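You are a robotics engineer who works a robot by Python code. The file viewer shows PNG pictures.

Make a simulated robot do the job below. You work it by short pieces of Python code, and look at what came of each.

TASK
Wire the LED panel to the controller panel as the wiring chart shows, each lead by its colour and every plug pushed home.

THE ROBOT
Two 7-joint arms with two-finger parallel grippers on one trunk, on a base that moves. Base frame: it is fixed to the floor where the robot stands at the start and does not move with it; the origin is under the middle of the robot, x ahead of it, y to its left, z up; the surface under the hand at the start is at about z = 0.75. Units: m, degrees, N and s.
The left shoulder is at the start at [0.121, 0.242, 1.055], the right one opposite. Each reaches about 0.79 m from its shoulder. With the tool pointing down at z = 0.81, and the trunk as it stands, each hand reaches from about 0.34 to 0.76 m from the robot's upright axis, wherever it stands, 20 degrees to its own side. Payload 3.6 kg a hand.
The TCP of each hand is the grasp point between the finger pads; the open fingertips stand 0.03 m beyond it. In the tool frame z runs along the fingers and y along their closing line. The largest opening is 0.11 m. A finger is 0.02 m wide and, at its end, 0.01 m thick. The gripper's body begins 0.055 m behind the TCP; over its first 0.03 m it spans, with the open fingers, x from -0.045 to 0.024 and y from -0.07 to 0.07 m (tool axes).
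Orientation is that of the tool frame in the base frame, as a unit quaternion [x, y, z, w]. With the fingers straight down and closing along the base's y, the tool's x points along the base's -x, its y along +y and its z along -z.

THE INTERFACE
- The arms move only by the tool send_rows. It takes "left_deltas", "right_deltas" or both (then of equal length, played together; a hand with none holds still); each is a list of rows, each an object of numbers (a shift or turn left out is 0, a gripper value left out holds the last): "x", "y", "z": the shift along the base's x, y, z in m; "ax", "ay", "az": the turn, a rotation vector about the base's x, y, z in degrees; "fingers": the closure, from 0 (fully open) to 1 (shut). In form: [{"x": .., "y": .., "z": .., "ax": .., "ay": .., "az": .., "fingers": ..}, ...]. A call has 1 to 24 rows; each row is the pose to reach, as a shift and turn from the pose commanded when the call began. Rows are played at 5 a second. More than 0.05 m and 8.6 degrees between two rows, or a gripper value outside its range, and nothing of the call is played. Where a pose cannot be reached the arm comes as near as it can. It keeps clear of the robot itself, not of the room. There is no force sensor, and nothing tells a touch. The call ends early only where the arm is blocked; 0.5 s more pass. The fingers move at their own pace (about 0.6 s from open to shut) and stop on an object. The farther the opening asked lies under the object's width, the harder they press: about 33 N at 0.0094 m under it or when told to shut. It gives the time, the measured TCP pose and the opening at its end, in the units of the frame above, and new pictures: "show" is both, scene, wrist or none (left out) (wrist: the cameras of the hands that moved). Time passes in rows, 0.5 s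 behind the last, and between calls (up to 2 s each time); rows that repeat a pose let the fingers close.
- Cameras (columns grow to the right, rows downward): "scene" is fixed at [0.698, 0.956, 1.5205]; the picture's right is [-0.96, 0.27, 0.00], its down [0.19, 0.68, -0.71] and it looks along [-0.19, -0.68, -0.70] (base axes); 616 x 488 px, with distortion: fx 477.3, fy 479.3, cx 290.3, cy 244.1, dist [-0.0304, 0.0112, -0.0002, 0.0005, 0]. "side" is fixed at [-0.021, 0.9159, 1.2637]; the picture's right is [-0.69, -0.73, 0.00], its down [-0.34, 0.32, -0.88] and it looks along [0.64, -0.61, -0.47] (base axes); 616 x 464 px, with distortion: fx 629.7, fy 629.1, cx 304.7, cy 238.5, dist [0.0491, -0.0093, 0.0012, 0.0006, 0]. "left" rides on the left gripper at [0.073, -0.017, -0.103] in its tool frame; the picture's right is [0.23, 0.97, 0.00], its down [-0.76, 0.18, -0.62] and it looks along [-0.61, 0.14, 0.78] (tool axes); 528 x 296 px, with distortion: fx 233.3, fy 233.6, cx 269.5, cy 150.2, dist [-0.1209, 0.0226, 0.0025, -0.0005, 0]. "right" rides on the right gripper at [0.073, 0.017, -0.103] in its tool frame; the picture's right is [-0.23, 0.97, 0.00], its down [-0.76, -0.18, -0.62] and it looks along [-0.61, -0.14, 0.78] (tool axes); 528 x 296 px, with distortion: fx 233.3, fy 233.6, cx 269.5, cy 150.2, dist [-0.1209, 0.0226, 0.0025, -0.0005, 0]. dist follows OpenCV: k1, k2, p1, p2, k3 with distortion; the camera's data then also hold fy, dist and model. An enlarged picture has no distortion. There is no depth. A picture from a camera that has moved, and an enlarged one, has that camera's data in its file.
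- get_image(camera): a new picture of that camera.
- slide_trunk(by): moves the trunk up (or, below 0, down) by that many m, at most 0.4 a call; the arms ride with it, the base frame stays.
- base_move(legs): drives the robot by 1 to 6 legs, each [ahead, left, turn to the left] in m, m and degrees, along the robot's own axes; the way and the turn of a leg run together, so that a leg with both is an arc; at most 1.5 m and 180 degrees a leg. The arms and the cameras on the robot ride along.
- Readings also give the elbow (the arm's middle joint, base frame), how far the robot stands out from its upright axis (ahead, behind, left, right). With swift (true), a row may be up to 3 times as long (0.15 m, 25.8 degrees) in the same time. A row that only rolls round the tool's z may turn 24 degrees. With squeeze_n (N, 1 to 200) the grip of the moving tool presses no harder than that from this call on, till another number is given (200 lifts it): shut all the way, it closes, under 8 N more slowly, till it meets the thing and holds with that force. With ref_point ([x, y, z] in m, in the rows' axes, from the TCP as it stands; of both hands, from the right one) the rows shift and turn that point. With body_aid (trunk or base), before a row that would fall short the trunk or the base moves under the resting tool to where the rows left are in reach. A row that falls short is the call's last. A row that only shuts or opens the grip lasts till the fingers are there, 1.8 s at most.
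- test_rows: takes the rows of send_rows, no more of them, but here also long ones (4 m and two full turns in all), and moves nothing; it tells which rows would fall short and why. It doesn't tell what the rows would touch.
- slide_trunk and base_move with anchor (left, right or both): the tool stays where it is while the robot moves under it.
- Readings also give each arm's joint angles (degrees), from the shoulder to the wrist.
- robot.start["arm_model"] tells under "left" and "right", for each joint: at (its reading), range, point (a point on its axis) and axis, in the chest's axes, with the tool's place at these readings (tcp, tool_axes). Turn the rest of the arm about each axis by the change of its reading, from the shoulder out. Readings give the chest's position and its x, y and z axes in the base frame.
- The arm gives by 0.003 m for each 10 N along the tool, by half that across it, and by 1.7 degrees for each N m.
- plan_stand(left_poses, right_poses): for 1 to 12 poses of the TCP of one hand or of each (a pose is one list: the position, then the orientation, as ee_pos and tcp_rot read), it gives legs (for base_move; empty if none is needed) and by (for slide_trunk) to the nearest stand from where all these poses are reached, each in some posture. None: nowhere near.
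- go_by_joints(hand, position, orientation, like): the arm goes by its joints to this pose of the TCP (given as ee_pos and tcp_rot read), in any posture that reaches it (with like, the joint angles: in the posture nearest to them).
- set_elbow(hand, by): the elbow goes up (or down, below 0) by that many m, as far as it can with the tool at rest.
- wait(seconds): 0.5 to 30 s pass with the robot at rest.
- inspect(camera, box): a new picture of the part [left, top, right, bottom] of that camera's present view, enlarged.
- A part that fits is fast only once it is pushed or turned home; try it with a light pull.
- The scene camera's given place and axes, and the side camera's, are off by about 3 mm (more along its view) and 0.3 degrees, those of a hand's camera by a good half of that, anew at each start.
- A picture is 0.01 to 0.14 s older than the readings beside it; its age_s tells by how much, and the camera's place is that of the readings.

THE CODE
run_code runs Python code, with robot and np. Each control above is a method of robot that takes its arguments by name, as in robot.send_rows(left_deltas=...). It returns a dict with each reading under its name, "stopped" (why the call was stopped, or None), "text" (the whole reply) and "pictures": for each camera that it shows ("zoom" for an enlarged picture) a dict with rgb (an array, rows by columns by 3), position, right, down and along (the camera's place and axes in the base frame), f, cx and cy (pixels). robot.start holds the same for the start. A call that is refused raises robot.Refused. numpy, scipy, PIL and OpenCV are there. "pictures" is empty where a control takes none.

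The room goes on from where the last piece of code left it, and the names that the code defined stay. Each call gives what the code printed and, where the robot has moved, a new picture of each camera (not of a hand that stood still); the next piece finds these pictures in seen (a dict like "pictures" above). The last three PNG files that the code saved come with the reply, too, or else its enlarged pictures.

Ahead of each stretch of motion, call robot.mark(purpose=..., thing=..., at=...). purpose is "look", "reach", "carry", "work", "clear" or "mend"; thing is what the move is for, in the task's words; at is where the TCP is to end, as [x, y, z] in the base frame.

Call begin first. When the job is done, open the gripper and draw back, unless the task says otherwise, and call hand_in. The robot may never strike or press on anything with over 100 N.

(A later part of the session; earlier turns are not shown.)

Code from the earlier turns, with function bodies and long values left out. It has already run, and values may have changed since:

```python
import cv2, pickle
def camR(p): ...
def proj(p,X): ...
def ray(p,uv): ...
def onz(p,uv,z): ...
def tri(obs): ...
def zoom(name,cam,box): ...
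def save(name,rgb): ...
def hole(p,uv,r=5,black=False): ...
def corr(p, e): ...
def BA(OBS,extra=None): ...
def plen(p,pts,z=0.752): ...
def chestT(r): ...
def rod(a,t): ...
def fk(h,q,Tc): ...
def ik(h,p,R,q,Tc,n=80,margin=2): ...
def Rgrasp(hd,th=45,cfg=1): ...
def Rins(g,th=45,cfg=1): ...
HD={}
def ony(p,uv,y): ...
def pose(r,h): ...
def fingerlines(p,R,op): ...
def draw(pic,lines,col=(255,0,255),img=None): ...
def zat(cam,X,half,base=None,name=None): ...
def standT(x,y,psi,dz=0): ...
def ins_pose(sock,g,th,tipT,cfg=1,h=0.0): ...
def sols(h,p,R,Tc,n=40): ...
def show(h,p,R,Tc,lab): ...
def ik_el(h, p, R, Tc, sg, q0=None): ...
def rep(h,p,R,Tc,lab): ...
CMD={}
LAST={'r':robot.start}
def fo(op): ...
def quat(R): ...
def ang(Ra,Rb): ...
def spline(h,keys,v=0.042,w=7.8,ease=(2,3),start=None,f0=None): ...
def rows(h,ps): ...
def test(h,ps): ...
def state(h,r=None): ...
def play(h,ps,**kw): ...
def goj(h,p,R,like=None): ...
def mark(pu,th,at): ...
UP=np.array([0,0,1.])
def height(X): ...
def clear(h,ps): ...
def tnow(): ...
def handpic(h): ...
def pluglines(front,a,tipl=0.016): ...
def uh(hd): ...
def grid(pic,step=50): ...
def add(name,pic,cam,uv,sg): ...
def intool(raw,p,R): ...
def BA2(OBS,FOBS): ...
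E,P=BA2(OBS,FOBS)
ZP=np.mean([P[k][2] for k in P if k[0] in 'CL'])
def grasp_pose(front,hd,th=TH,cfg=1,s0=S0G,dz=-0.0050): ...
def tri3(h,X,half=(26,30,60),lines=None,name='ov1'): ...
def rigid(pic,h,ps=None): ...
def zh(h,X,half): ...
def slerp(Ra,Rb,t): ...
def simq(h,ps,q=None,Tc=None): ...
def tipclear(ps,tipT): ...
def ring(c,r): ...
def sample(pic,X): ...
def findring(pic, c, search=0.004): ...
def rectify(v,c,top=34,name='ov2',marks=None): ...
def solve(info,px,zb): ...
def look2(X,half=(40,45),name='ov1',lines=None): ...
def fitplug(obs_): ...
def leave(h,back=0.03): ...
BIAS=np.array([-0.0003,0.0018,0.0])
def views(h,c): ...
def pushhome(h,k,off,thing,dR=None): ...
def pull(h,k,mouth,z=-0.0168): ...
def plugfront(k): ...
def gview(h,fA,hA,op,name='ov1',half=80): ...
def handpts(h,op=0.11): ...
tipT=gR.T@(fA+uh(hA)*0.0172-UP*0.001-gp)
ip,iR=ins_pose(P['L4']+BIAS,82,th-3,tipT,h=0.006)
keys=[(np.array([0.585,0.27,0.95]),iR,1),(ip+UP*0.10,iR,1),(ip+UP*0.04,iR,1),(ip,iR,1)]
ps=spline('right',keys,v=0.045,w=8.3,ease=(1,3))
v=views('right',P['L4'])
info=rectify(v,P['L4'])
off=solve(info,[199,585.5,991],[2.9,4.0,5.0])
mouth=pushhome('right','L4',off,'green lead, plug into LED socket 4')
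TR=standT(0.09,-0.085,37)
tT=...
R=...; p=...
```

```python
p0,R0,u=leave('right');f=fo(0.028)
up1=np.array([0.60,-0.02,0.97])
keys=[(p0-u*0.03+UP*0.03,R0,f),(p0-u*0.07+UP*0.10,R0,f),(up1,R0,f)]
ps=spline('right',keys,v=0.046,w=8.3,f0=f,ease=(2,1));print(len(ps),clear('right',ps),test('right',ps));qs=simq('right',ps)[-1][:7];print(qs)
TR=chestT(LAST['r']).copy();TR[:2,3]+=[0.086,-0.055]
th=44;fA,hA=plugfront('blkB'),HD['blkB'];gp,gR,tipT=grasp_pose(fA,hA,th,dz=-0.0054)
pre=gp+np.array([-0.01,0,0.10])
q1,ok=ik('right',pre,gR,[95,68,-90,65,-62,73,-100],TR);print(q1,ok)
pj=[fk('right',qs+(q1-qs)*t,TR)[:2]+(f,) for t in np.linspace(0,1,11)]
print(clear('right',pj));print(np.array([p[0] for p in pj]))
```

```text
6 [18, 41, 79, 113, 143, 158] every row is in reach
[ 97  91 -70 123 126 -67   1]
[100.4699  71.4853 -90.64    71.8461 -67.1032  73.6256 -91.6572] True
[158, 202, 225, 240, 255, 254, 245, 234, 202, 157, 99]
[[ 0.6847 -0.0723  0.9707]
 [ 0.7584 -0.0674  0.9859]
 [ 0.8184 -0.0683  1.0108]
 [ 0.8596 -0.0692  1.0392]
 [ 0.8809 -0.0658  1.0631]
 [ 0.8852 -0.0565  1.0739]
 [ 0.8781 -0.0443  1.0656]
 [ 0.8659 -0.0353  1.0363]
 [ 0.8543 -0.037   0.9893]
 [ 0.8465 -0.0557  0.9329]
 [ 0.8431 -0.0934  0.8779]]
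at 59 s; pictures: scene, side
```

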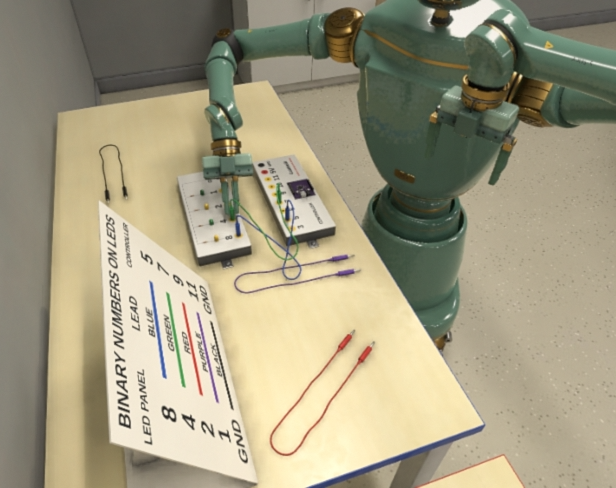

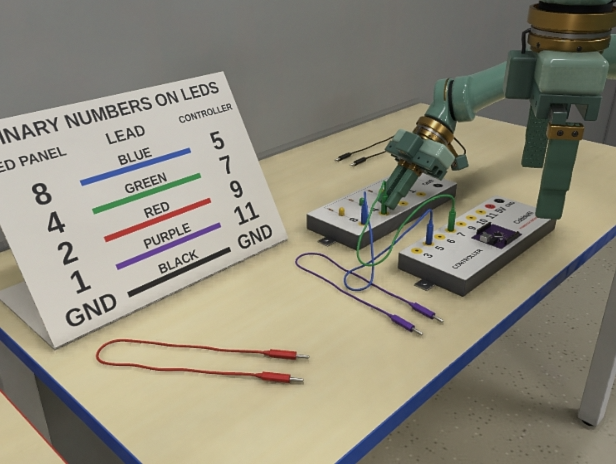

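```python
up1=np.array([0.60,0.0,0.94])
ps=spline('right',[(p0-u*0.03+UP*0.03,R0,f),(p0-u*0.07+UP*0.09,R0,f),(up1,R0,f)],v=0.046,w=8.3,f0=f,ease=(2,1))
mark('clear','green lead, plug in LED socket 4',up1)
play('right',[(p0,R0,f)]+ps)
mark('reach','black lead, first plug',gp)
r=robot.base_move(legs=[[0.038,-0.0946,0]]);LAST['r']=r;print(r['text'])
assert not r['stopped']
Tc=chestT(r);q1,ok=ik('right',pre,gR,q1,Tc);print(q1,ok,ik('right',gp,gR,q1,Tc))
assert ok
r=goj('right',pre,gR,q1)
vh=zh('right',fA-uh(hA)*0.008,70);save('ov1',cv2.resize(draw(vh,pluglines(fA,uh(hA),0.0172)),None,fx=2,fy=2,interpolation=cv2.INTER_CUBIC))
```

```text
t 61.0 right pos [0.599  0.0001 0.9407] meas-cmd mm [-1.   0.1  0.7] deg [-0.09  0.05 -0.09] open 0.028 q [91.6, 88.5, -70.0, 123.5, 119.2, -61.4, 1.8] stopped None
t: 62.7
left_ee_pos: [0.3142, 0.3206, 1.052]
left_tcp_rot: [-0.305, 0.952, -0.001, 0.0]
left_opening: 0.1102
left_joint angles: [145.4, 50.6, -97.4, 120.9, 163.8, -119.8, 111.6]
left_elbow: [0.0643, 0.4654, 1.1928]
right_ee_pos: [0.6858, -0.0553, 0.9411]
right_tcp_rot: [-0.611, 0.702, 0.24, 0.275]
right_opening: 0.028
right_joint angles: [91.5, 88.4, -70.0, 123.5, 119.1, -61.4, 1.8]
right_elbow: [0.5419, -0.4445, 1.0579]
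trunk travel left (down, up): [-0.174, 0.589]
robot x, y, heading: [0.0968, -0.0839, 35.2]
stands out: [0.535, 0.328, 0.53, 0.618]
chest position: [0.1785, -0.0257, 1.0615]
chest axes: [[0.7831, 0.554, -0.2824], [-0.5776, 0.8163, -0.0003], [0.2304, 0.1633, 0.9593]]
[100.4225  71.4652 -90.6596  71.9289 -67.0973  73.4794 -91.4757] True (array([  87.9181,   64.6135,  -91.2343,   60.5145,  -56.705 ,   66.7032, -103.8039]), True)
t 66.7 right pos [ 0.8444 -0.0929  0.878 ] meas-cmd mm [1.3 0.5 0. ] deg [-0.05  0.05 -0.06] open 0.028 q [104.6, 71.7, -95.9, 72.4, -65.0, 72.4, -91.5] stopped None
at 67 s; pictures: scene, right, left, side, ov1.png
```

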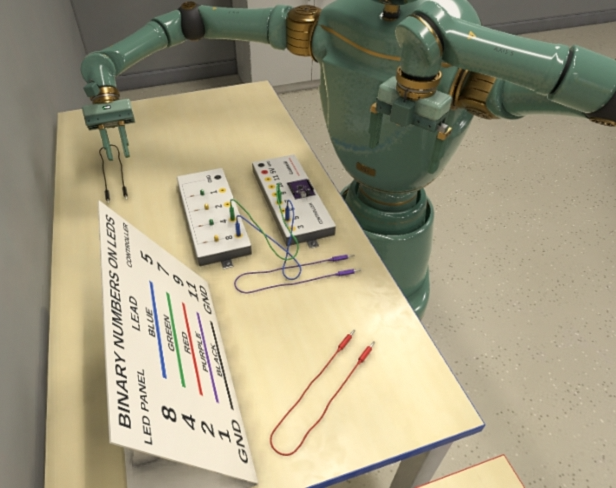

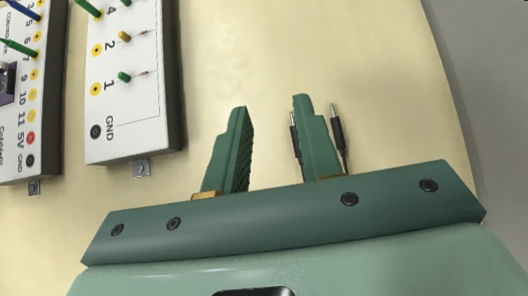

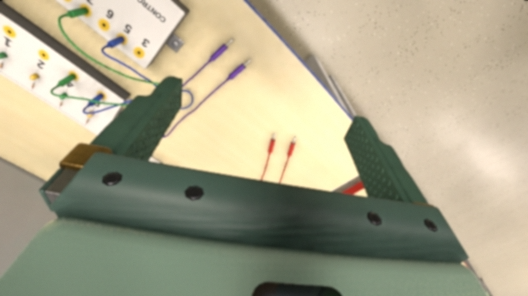

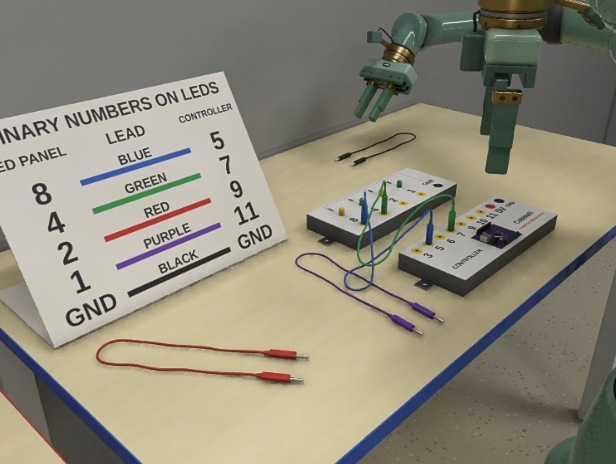

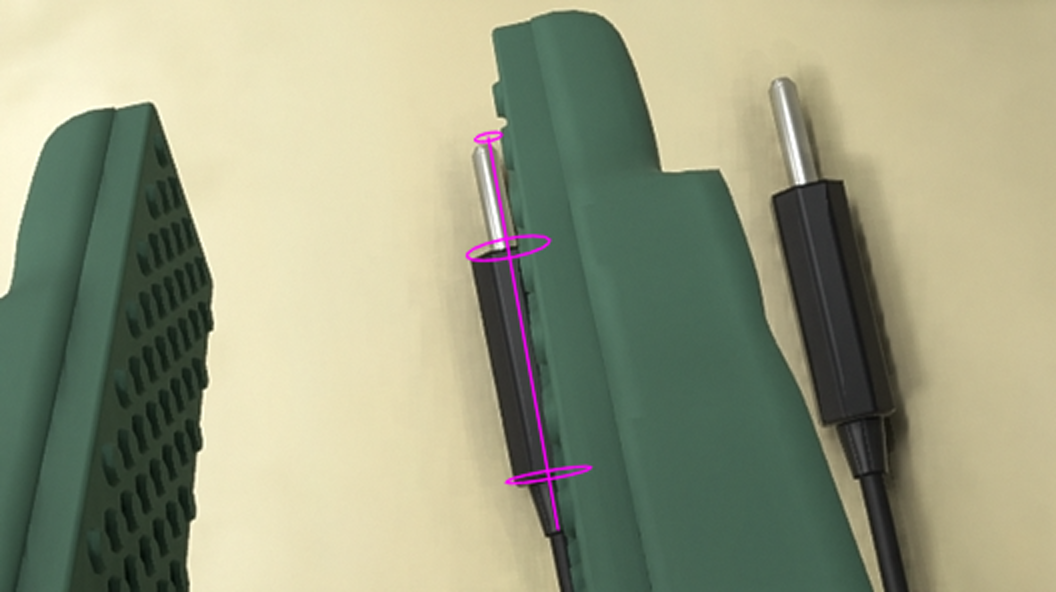

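```python
fA=fA+np.array([-0.0006,-0.001,0]);gp,gR,tipT=grasp_pose(fA,hA,th,dz=-0.0058)
ps=spline('right',[(gp+UP*0.045,gR,f),(gp,gR,f)],v=0.032,ease=(1,4));t=test('right',ps);print(len(ps),t);assert t=='every row is in reach'
r=play('right',ps)
if abs(r['right_ee_pos'][2]-gp[2]-0.0005)<0.0018: r=play('right',[(gp,gR,1.0)])
v=gview('right',fA,hA,r['right_opening'])
tipT=gR.T@(fA+uh(hA)*0.0172-gp)
ip,iR=ins_pose(P['CG']+BIAS,138,th,tipT,h=0.006)
keys=[(gp+[-0.005,0.0,0.06],gR,1),(np.array([0.78,-0.09,0.93]),slerp(gR,iR,0.3),1),(np.array([0.60,-0.08,0.93]),slerp(gR,iR,0.85),1),(ip+UP*0.05,iR,1),(ip,iR,1)]
ps=spline('right',keys,v=0.044,w=8.4);print(ang(gR,iR),len(ps),clear('right',ps),tipclear(ps,tipT));print(simq('right',ps)[::3]);print(test('right',ps))
```

```text
6 every row is in reach
t 68.2 right pos [ 0.8532 -0.0933  0.778 ] meas-cmd mm [0.7 1.1 0.4] deg [ 0.13 -0.06 -0.2 ] open 0.028 q [89.7, 65.1, -93.7, 61.3, -55.3, 65.9, -103.6] stopped None
t 68.8 right pos [ 0.8536 -0.0934  0.778 ] meas-cmd mm [1.1 1.  0.4] deg [ 0.06 -0.07 -0.38] open 0.0089 q [89.7, 65.0, -93.6, 61.1, -55.3, 66.1, -103.8] stopped None
148.76901383103814 22 [13, 41, 75, 95, 111, 122, 131, 138, 142, 123, 120, 120, 119, 117, 116, 113, 140, 134, 99, 61, 40, 29] [ 20  47  80  99 113 122 128 132 134 134 100  99  97  95  92  89 118 111  95  37  16   5]
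[[  92   67  -94   64  -57   67 -101    1]
 [ 108   74  -98   81  -73   72  -65    1]
 [ 117   77  -99   92  -83   82  -31    1]
 [ 120   79 -100  101  -87   89   -2    1]
 [ 121   80 -100  108  -86   93   25    1]
 [ 120   83 -100  117  -81   92   53    1]
 [ 116   87 -103  131  -76   79   84    1]
 [ 109   86 -109  133  -77   66   90    1]]
every row is in reach
at 69 s; pictures: scene, right, side, ov1.png
```

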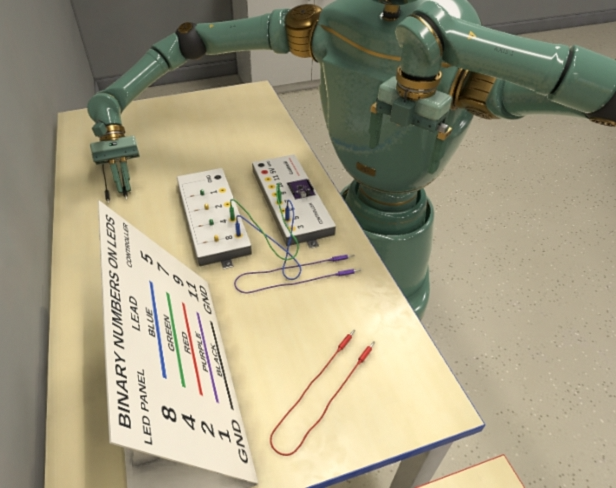

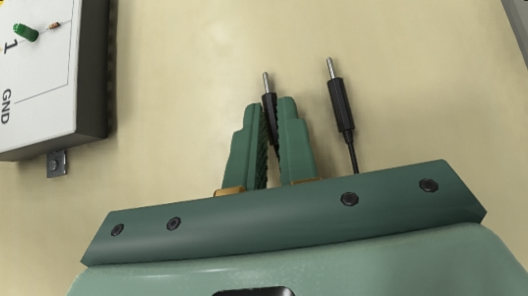

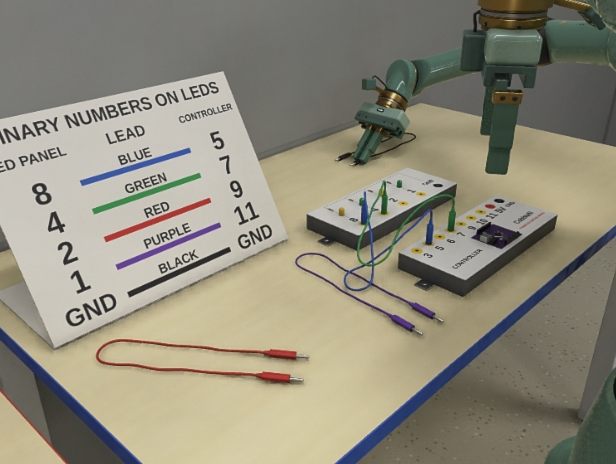

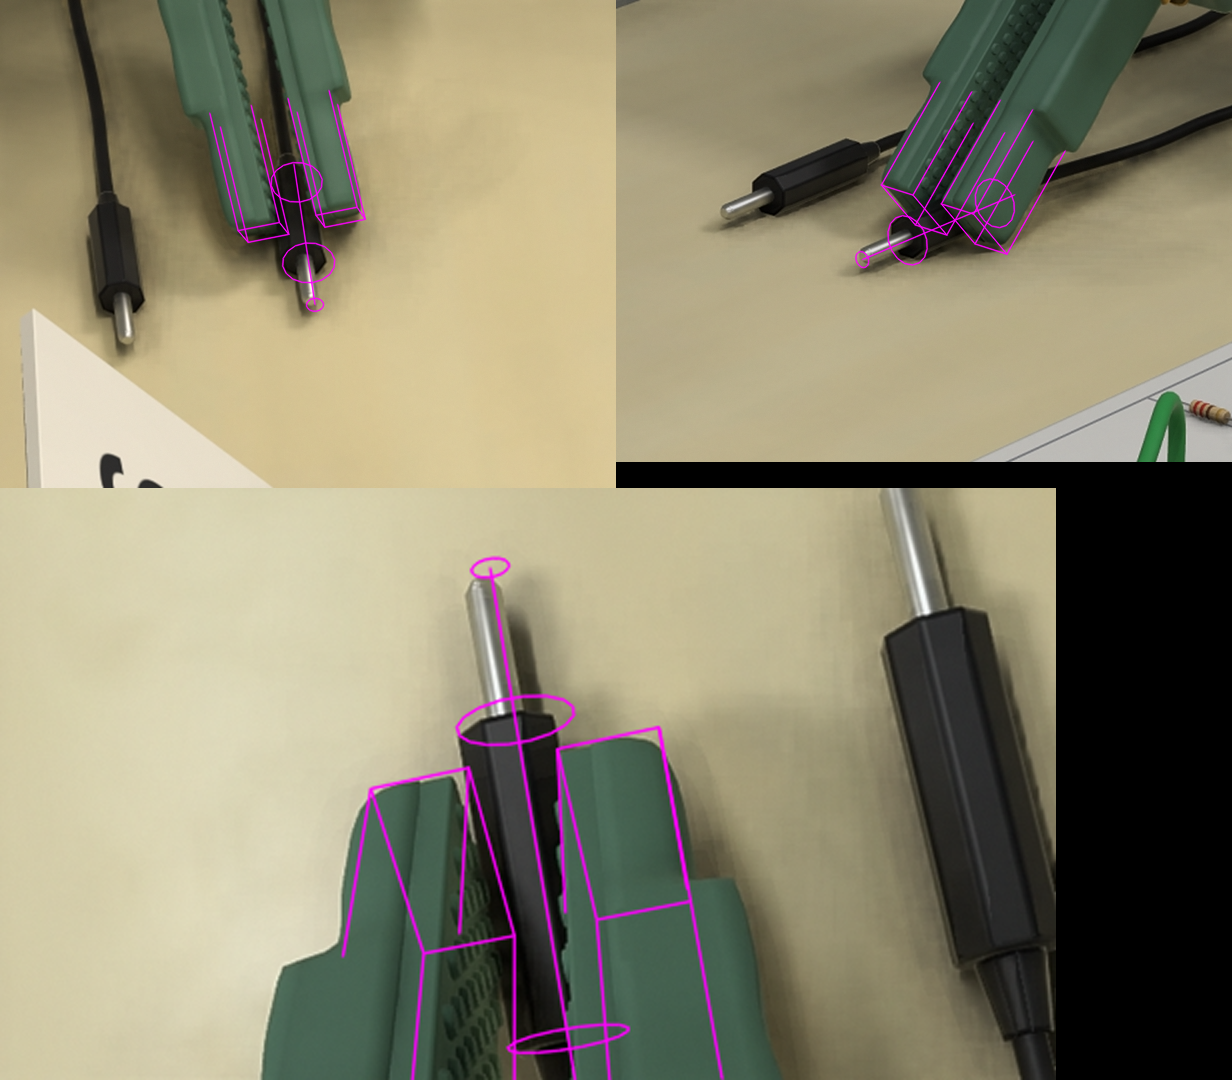

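```python
mark('carry','black lead, plug to controller GND socket',ip)
r=play('right',ps)
v=views('right',P['CG']);info=rectify(v,P['CG'])
a,b=look2(np.array([0.68,-0.1,0.8]),(100,120),'ov1')
```

```text
t 73.7 right pos [ 0.5129 -0.0708  0.8413] meas-cmd mm [-0.6  0.3  0.1] deg [ 0.07  0.03 -0.12] open 0.0089 q [99.8, 86.0, -100.1, 133.1, -77.9, 67.0, 90.2] stopped None
scene ring seen at [0.3  0.58 0.  ] r 9.02 lat [-0.98  0.2   0.  ] elev 36
side ring seen at [-0.33  0.72  0.  ] r 9.07 lat [-0.88 -0.47  0.  ] elev 24
right ring seen at [1.29 0.07 0.  ] r 8.92 lat [0.74 0.67 0.  ] elev 30
at 74 s; pictures: scene, right, side, ov2.png, ov1.png
```

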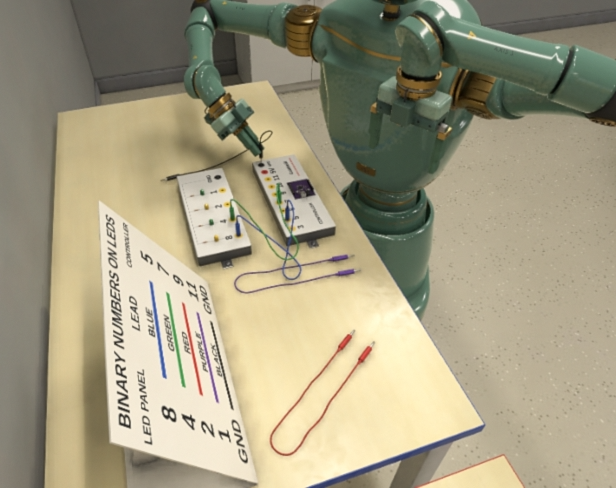

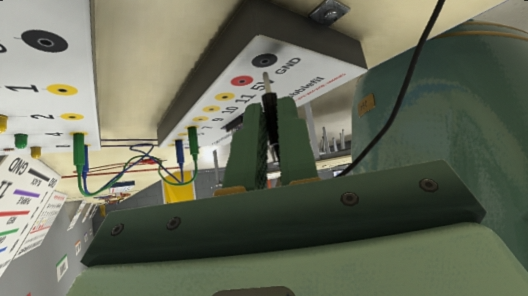

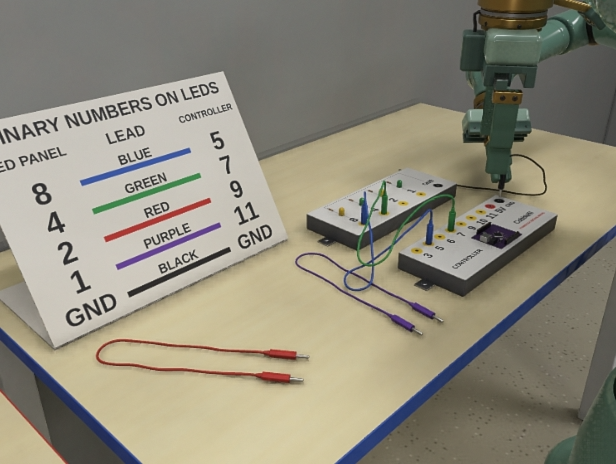

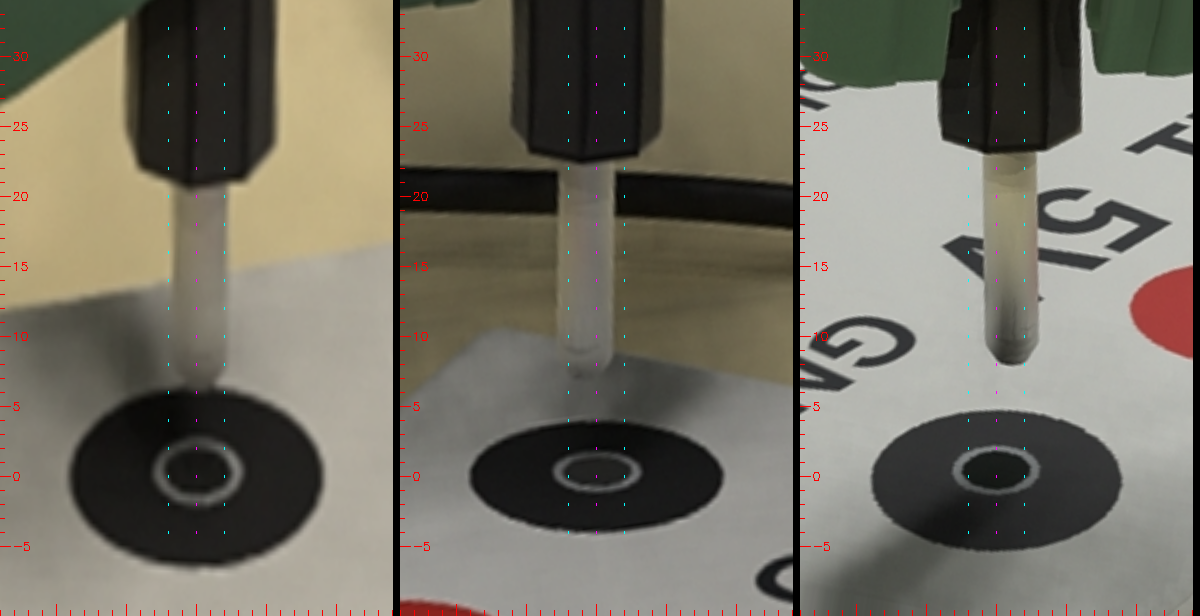

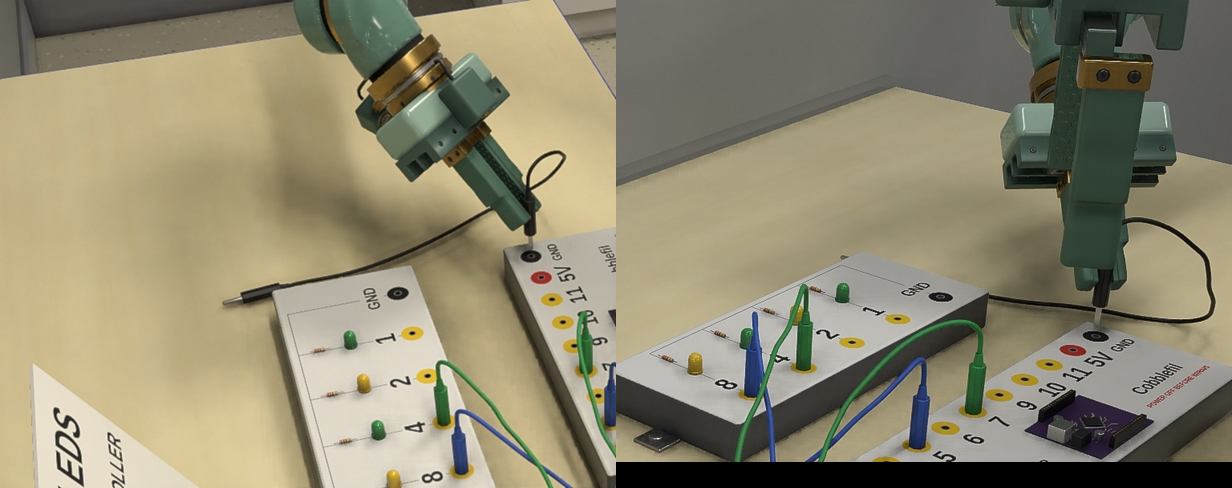

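```python
off=solve(info,[199,585.5,1011.5],[6.0,7.0,7.9])
mouth=pushhome('right','CG',off,'black lead, plug into controller GND socket')
if LAST['r']['right_ee_pos'][2]-CMD['right'][0][2]<0.0055: pull('right','CG',mouth,z=-0.0165)
a,b=look2(np.array([0.72,-0.11,0.755]),(36,40),'ov3')
```

```text
tip-hole mm [0.0847 1.533  7.8902] resid (sigmas) [ 0.0218  0.2987 -0.3092 -0.4152 -0.1489  0.1165]
t 75.5 right pos [ 0.5138 -0.0725  0.8166] meas-cmd mm [0.4 0.2 4.2] deg [ 0.28  0.18 -0.03] open 0.0089 q [102.1, 84.5, -108.5, 131.0, -77.6, 62.2, 87.8] stopped None
scene ring seen at [0.3  0.56 0.  ] r 9.05 lat [-0.98  0.2   0.  ] elev 36
side ring seen at [-0.33  0.72  0.  ] r 9.08 lat [-0.88 -0.47  0.  ] elev 24
right ring seen at [-2.35 -2.34  0.  ] r 9.39 lat [0.73 0.69 0.  ] elev 20
t 76.8 right pos [ 0.5137 -0.0723  0.8167] meas-cmd mm [ 0.3  0.4 -0.2] deg [-0.03  0.07 -0.08] open 0.0089 q [102.1, 84.5, -108.4, 131.3, -78.1, 62.3, 88.5] stopped None
scene ring seen at [0.29 0.56 0.  ] r 9.05 lat [-0.98  0.2   0.  ] elev 36
side ring seen at [-0.33  0.72  0.  ] r 9.08 lat [-0.88 -0.47  0.  ] elev 24
right ring seen at [0.73 0.41 0.  ] r 8.97 lat [0.75 0.67 0.  ] elev 21
at 77 s; pictures: scene, right, side, ov1.png, ov2.png, ov3.png
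```

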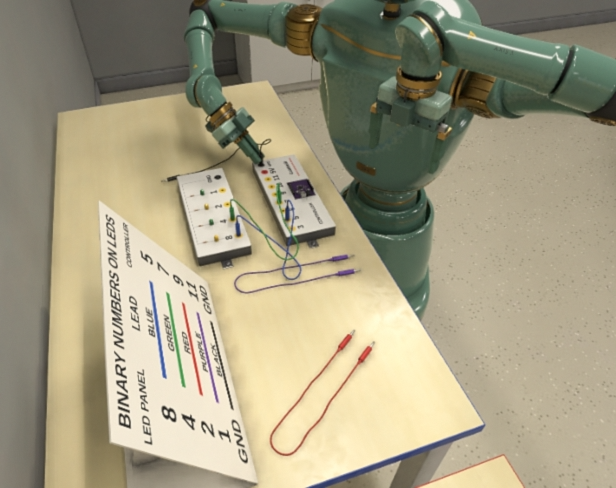

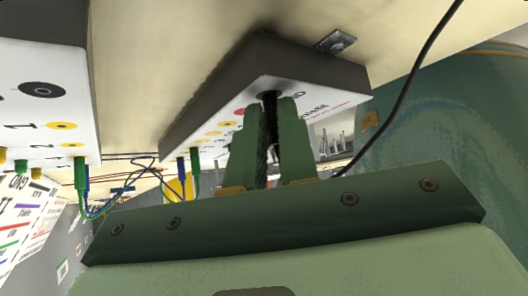

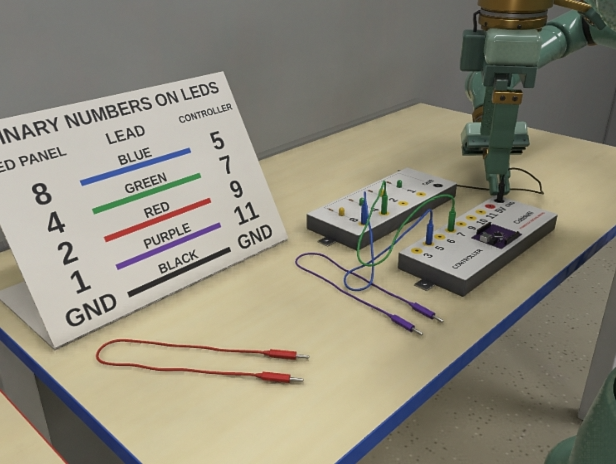

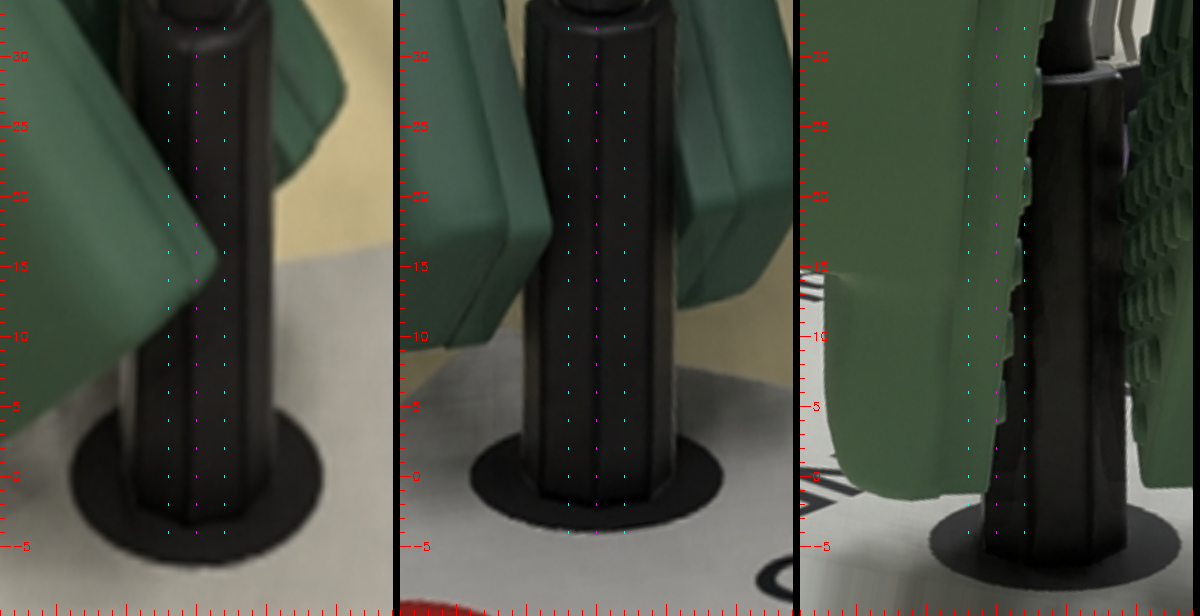

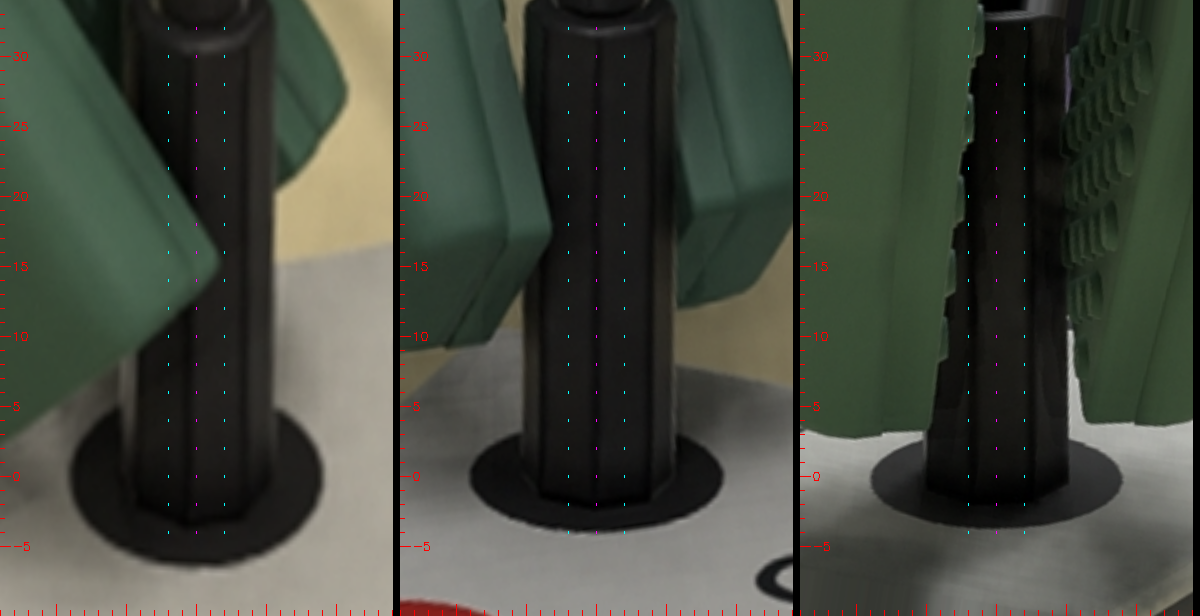

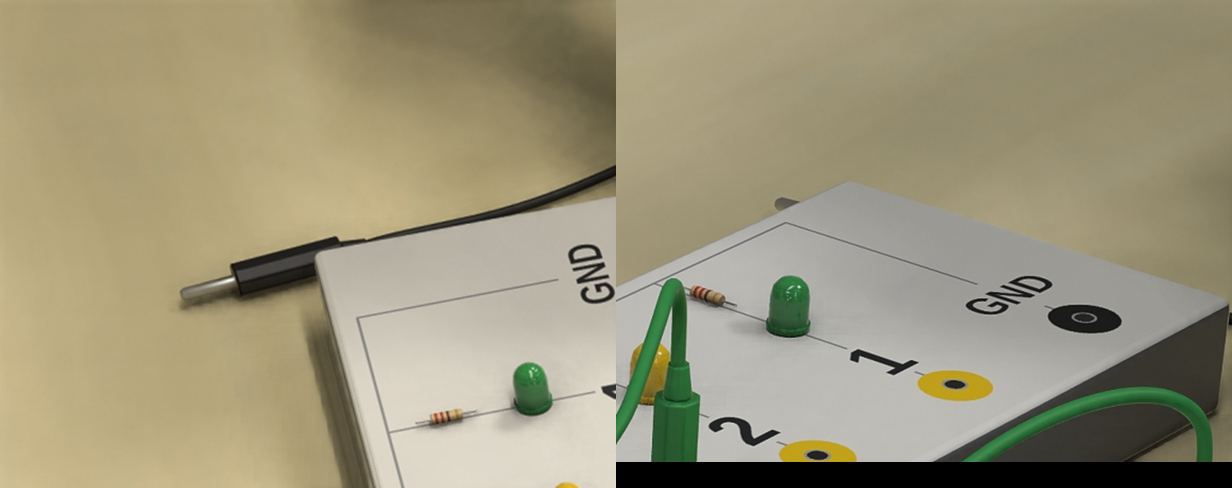

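```python
fA,hA=fitplug([(a,(181,295),(237,281),(340,252))]);print(tri([(a,(181,295)),(b,(160,203))]))
fA=fA+BIAS
print('panel corner',onz(a,(315,252),ZP),onz(a,(616,197),ZP))
for th in (44,48,52):
    gp,gR,tipT=grasp_pose(fA,hA,th);X=handpts('right',.024)@gR.T+gp;d=X[:,2]-height(X);print(th,'\n',np.c_[X,d][np.argsort(d)[[0,1,2,3,8,9,10]]]);print('rail corners',[gp+gR@np.array([-.024,y,-.055]) for y in(-.058,.058)])
```

```text
front [ 0.7428 -0.0971] heading 10.7 resid px [-0.2  0.8 -1.6 -0.2  1.9 -0.7]
(array([ 0.7596, -0.0941,  0.7554]), [np.float64(6.0494718981787945e-05), np.float64(6.049471898184953e-05)])
panel corner [ 0.7169 -0.0677  0.7825] [ 0.6253 -0.0711  0.7825]
44 
 [[ 0.7241 -0.111   0.7503  0.0003]
 [ 0.7259 -0.1208  0.7503  0.0003]
 [ 0.7196 -0.0874  0.7503  0.0003]
 [ 0.7178 -0.0776  0.7503  0.0003]
 [ 0.6414 -0.0554  0.7993  0.0163]
 [ 0.6441 -0.0696  0.7993  0.0163]
 [ 0.6202 -0.0594  0.8202  0.0372]]
rail corners [array([ 0.6414, -0.0554,  0.7993]), array([ 0.663 , -0.1694,  0.7993])]
48 
 [[ 0.7241 -0.111   0.7503  0.0003]
 [ 0.7259 -0.1208  0.7503  0.0003]
 [ 0.7196 -0.0874  0.7503  0.0003]
 [ 0.7178 -0.0776  0.7503  0.0003]
 [ 0.645  -0.0547  0.8041  0.0211]
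 [ 0.6477 -0.069   0.8041  0.0211]
 [ 0.6252 -0.0584  0.8264  0.0434]]
rail corners [array([ 0.645 , -0.0547,  0.8041]), array([ 0.6665, -0.1687,  0.8041])]
52 
 [[ 0.7241 -0.111   0.7503  0.0003]
 [ 0.7259 -0.1208  0.7503  0.0003]
 [ 0.7196 -0.0874  0.7503  0.0003]
 [ 0.7178 -0.0776  0.7503  0.0003]
 [ 0.6488 -0.054   0.8087  0.0257]
 [ 0.6515 -0.0682  0.8087  0.0257]
 [ 0.6307 -0.0574  0.8323  0.0493]]
rail corners [array([ 0.6488, -0.054 ,  0.8087]), array([ 0.6704, -0.168 ,  0.8087])]
at 77 s; pictures: none, as the robot has not moved
```

```python
th=47;gp,gR,tipT=grasp_pose(fA,hA,th,dz=-0.0056);Tc=chestT(LAST['r'])
rep('right',gp,gR,Tc,'grasp');rep('right',gp+[0.02,-0.0,0.07],gR,Tc,'pre')
for g in (95,110,125):
    p,R=ins_pose(P['LG'],g,th,tipT);rep('right',p,R,Tc,'LG g%d'%g)
p0,R0,u=leave('right');f=fo(0.020)
keys=[(p0-u*0.03+UP*0.03,R0,f),(p0-u*0.06+UP*0.11,slerp(R0,gR,0.1),f),(np.array([0.66,-0.13,0.93]),slerp(R0,gR,0.6),f),(gp+[0.02,0,0.09],gR,f),(gp+UP*0.03,gR,f),(gp,gR,f)]
ps=spline('right',keys,v=0.046,w=8.3,f0=f,ease=(2,4));print(ang(R0,gR),len(ps),clear('right',ps));print(simq('right',ps));print(test('right',ps))
```

```text
grasp 1 None
grasp -1 [[109, 74, -125, 132, 46, -85, -50, 59, -39, 104], [94, 76, -108, 132, 46, -87, -54, 58, -39, 102], [55, 75, -66, 132, 47, -91, -62, 57, -41, 98]]
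pre 1 None
pre -1 [[101, 80, -100, 134, 62, -90, -64, 58, -41, 104], [63, 78, -59, 134, 63, -96, -68, 57, -41, 101], [48, 75, -42, 134, 63, -100, -71, 56, -41, 98]]
LG g95 1 [[91, 92, -95, 129, -83, 37, 131, 53, -46, 105], [61, 92, -65, 129, -82, 36, 131, 53, -45, 105], [51, 92, -56, 129, -82, 36, 131, 53, -45, 105]]
LG g95 -1 [[112, 92, -116, 129, 115, -38, -29, 53, -46, 105], [103, 92, -106, 129, 116, -38, -30, 53, -46, 105], [38, 92, -43, 129, 117, -35, -32, 53, -45, 106]]
LG g110 1 [[110, 87, -113, 120, -69, 51, 102, 55, -44, 105], [94, 87, -96, 120, -71, 52, 103, 55, -44, 104], [94, 87, -96, 120, -71, 52, 103, 55, -44, 104]]
LG g110 -1 None
LG g125 1 [[112, 80, -114, 110, -64, 65, 81, 57, -41, 105], [70, 80, -67, 111, -74, 72, 85, 57, -42, 102], [50, 77, -43, 111, -81, 77, 86, 56, -42, 99]]
LG g125 -1 None
98.92406456408206 18 [-16, 53, 112, 133, 140, 143, 144, 143, 140, 134, 126, 116, 103, 84, 53, 26, 8, 0]
[[ 104   86 -107  131  -78   66   86    1]
 [ 107   89 -105  130  -78   74   83    1]
 [ 112   91  -99  130  -80   85   81    1]
 [ 116   91  -95  129  -86   94   78    1]
 [ 118   89  -93  129  -93   99   74    1]
 [ 119   88  -92  129  -99  103   70    1]
 [ 120   87  -92  129 -106  105   66    1]
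 [ 120   86  -92  129 -113  106   63    1]
 [ 120   85  -93  130 -120  106   60    1]
 [ 120   85  -94  132 -127  105   58    1]
 [ 118   84  -96  133 -135  102   57    1]
 [ 116   83  -98  134 -144   99   58    1]
 [ 114   82 -101  135 -154   96   59    1]
 [ 138   77 -135  135 -162   87   69    1]
 [ 141   72 -145  132 -162   79   76    0]
 [ 137   70 -145  130 -162   76   79    0]
 [ 135   68 -145  129 -162   74   82    0]
 [ 133   67 -145  127 -162   73   83    0]]
right hand would fall short: row 15, 16, 17, 18 (row 15: joint 3, 5 at its end (1 is at the shoulder); short by 0.019 m and 2.0 degrees; another posture of the arm reaches the last pose; with body_aid the robot looks for a place from which the rows are in reach)
at 77 s; pictures: scene, side
```

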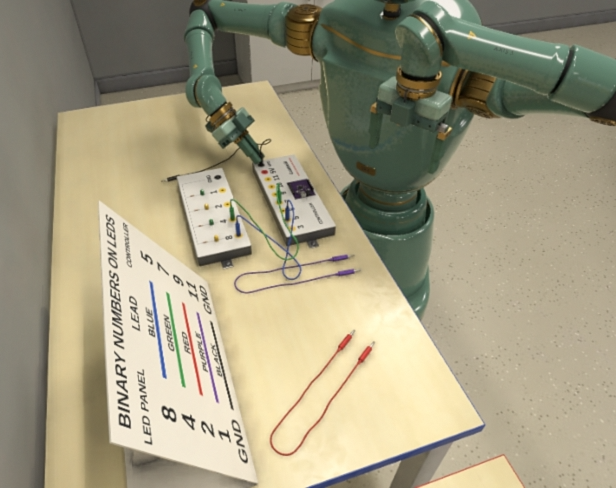

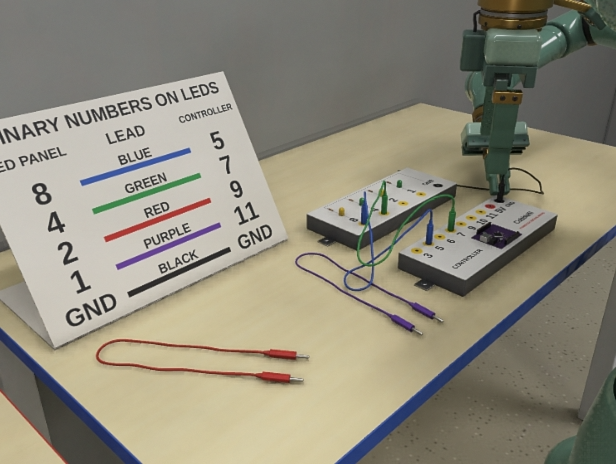

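```python
up1=p0-u*0.085+UP*0.11
ps=spline('right',[(p0-u*0.03+UP*0.03,R0,f),(up1,R0,f)],v=0.04,w=8.3,f0=f,ease=(2,1));print(len(ps),clear('right',ps),test('right',ps));qs=simq('right',ps)[-1][:7];print(qs)
pre=gp+np.array([0.01,-0.003,0.08])
q1,ok=ik('right',pre,gR,[101,80,-100,134,62,-90,-64],Tc);print(q1,ok)
pj=[fk('right',qs+(q1-qs)*t,Tc)[:2]+(f,) for t in np.linspace(0,1,11)]
print(clear('right',pj));print(np.array([p[0] for p in pj]))
```

```text
5 [-18, 49, 99, 131, 148] every row is in reach
[114  94 -96 122 -76  97  73]
[102.2157  80.7506 -99.2037 136.3652  63.9006 -92.6851 -62.9788] True
[147, 163, 183, 165, 174, 175, 161, 137, 131, 104, 79]
[[ 0.5759 -0.1303  0.9265]
 [ 0.5784 -0.0816  0.9452]
 [ 0.5885 -0.0391  0.9707]
 [ 0.609  -0.0068  0.9958]
 [ 0.6393  0.0131  1.0122]
 [ 0.6747  0.02    1.0135]
 [ 0.7081  0.0142  0.9973]
 [ 0.7321 -0.0032  0.9661]
 [ 0.7417 -0.0306  0.9268]
 [ 0.7361 -0.0657  0.8882]
 [ 0.719  -0.1047  0.8585]]
at 77 s; pictures: scene, side
```

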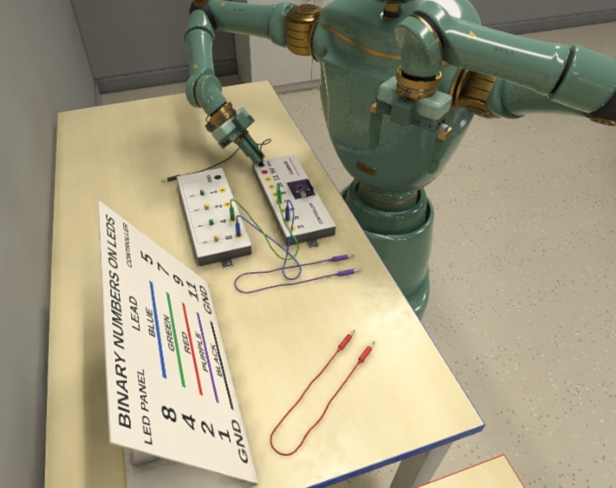

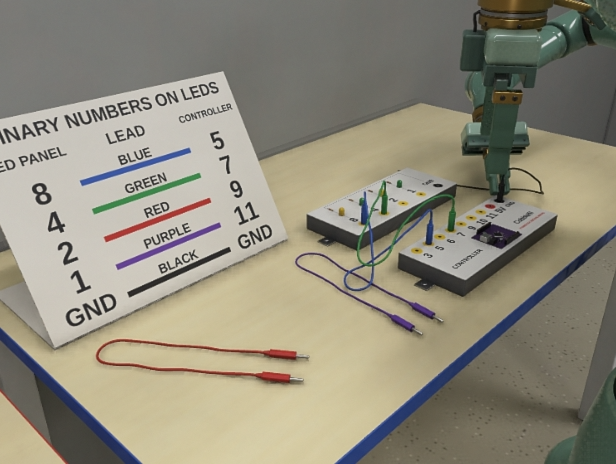

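```python
mark('clear','black lead, plug in controller GND socket',up1)
play('right',[(p0,R0,f)]+ps)
mark('reach','black lead, second plug',gp)
r=goj('right',pre,gR,q1)
edge=np.array([[0.7169,-0.0677,ZP],[0.60,-0.072,ZP]])+BIAS
v=tri3('right',fA-uh(hA)*0.012,(36,40,70),lines=pluglines(fA,uh(hA),0.0172)+[edge])
```

```text
t 79.5 right pos [ 0.5774 -0.1292  0.9277] meas-cmd mm [0.8 0.3 0.8] deg [-0.13  0.11 -0.04] open 0.0199 q [111.3, 93.8, -93.3, 122.0, -76.0, 96.6, 73.1] stopped None
t 83.7 right pos [ 0.7186 -0.1043  0.859 ] meas-cmd mm [-0.3  0.3  0.5] deg [ 0.04 -0.02  0.15] open 0.0199 q [106.5, 80.8, -102.9, 136.9, 64.4, -92.6, -62.8] stopped None
at 84 s; pictures: scene, right, side, ov1.png
```

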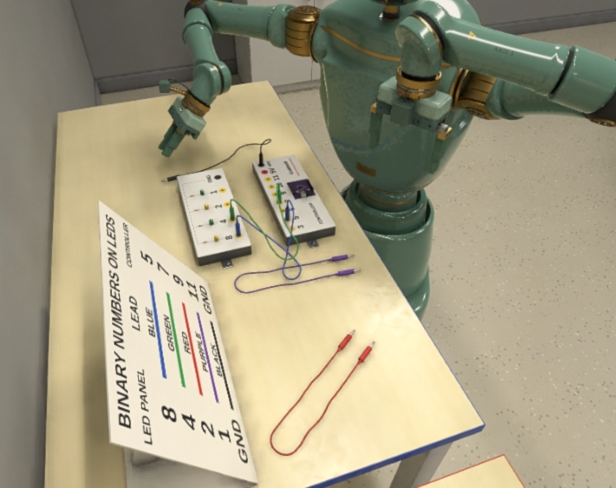

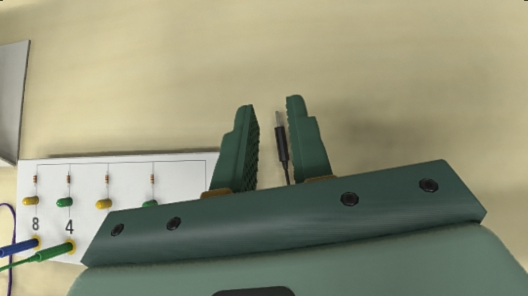

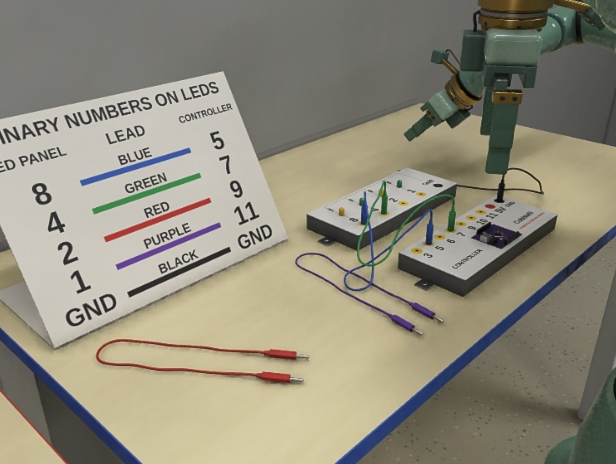

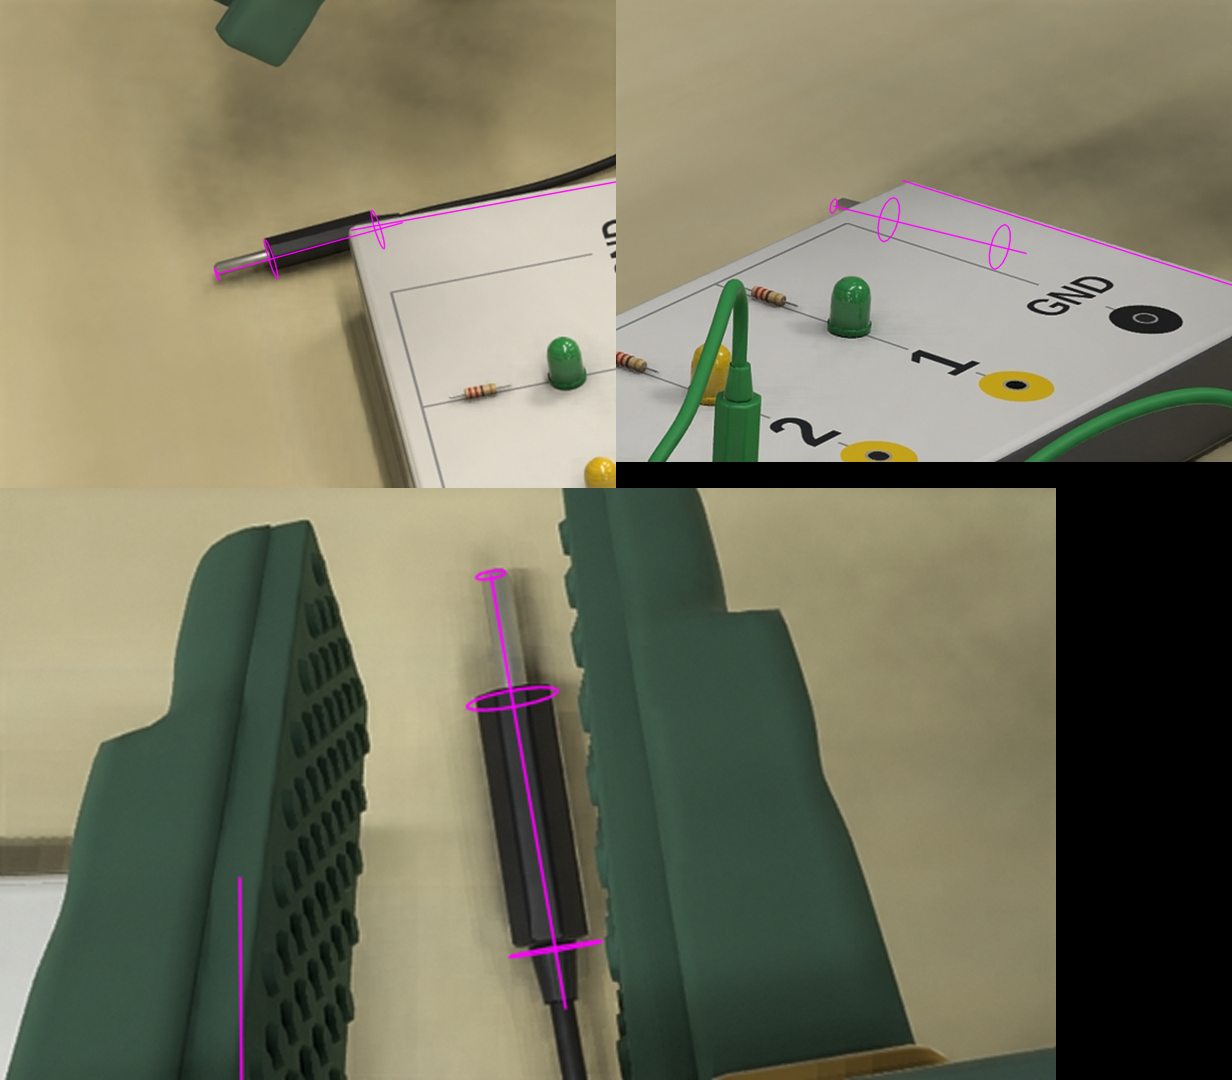

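```python
fA=fA+np.array([0.0005,-0.0005,0]);gp,gR,tipT=grasp_pose(fA,hA,th,dz=-0.0058)
ps=spline('right',[(gp+UP*0.05,gR,f),(gp,gR,f)],v=0.026,ease=(1,4));t=test('right',ps);print(len(ps),t);assert t=='every row is in reach'
r=play('right',ps)
if abs(r['right_ee_pos'][2]-gp[2]-0.0005)<0.0018: r=play('right',[(gp,gR,1.0)])
v=gview('right',fA,hA,r['right_opening'])
tipT=gR.T@(fA+uh(hA)*0.0172-gp)
ip,iR=ins_pose(P['LG']+BIAS,92,th,tipT,h=0.006)
keys=[(gp+[0,-0.002,0.06],gR,1),(gp+[0,-0.03,0.13],slerp(gR,iR,0.2),1),(np.array([0.645,-0.11,0.91]),slerp(gR,iR,0.85),1),(ip+UP*0.05,iR,1),(ip,iR,1)]
ps=spline('right',keys,v=0.044,w=8.4);print(ang(gR,iR),len(ps),clear('right',ps),tipclear(ps,tipT));print(simq('right',ps)[::3]);print(test('right',ps))
```

```text
6 every row is in reach
t 85.3 right pos [ 0.7089 -0.101   0.7792] meas-cmd mm [-0.5  1.1  0.9] deg [ 0.05 -0.13  0.15] open 0.0198 q [94.6, 76.0, -108.1, 132.6, 46.8, -86.7, -54.4] stopped None
t 85.9 right pos [ 0.7088 -0.1014  0.7792] meas-cmd mm [-0.6  0.7  0.9] deg [ 0.05 -0.13  0.15] open 0.0091 q [94.6, 76.1, -108.1, 132.7, 46.7, -86.7, -54.5] stopped None
125.15578775256823 19 [14, 42, 81, 102, 112, 118, 122, 125, 127, 126, 126, 125, 125, 124, 102, 83, 61, 39, 29] [ 20  48  85 103 110 113 113 112 111 109 107 106 104 103 100  61  38  16   5]
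[[  96   77 -107  134   50  -88  -56    1]
 [ 110   86  -97  136   83  -93  -58    1]
 [ 115   88  -93  132  104  -93  -48    1]
 [ 115   91  -92  129  116  -87  -38    1]
 [ 114   95  -94  128  123  -76  -30    1]
 [ 111   96  -99  132  121  -56  -20    1]
 [ 105   93 -107  131  110  -38  -21    1]]
every row is in reach
at 86 s; pictures: scene, right, side, ov1.png
```

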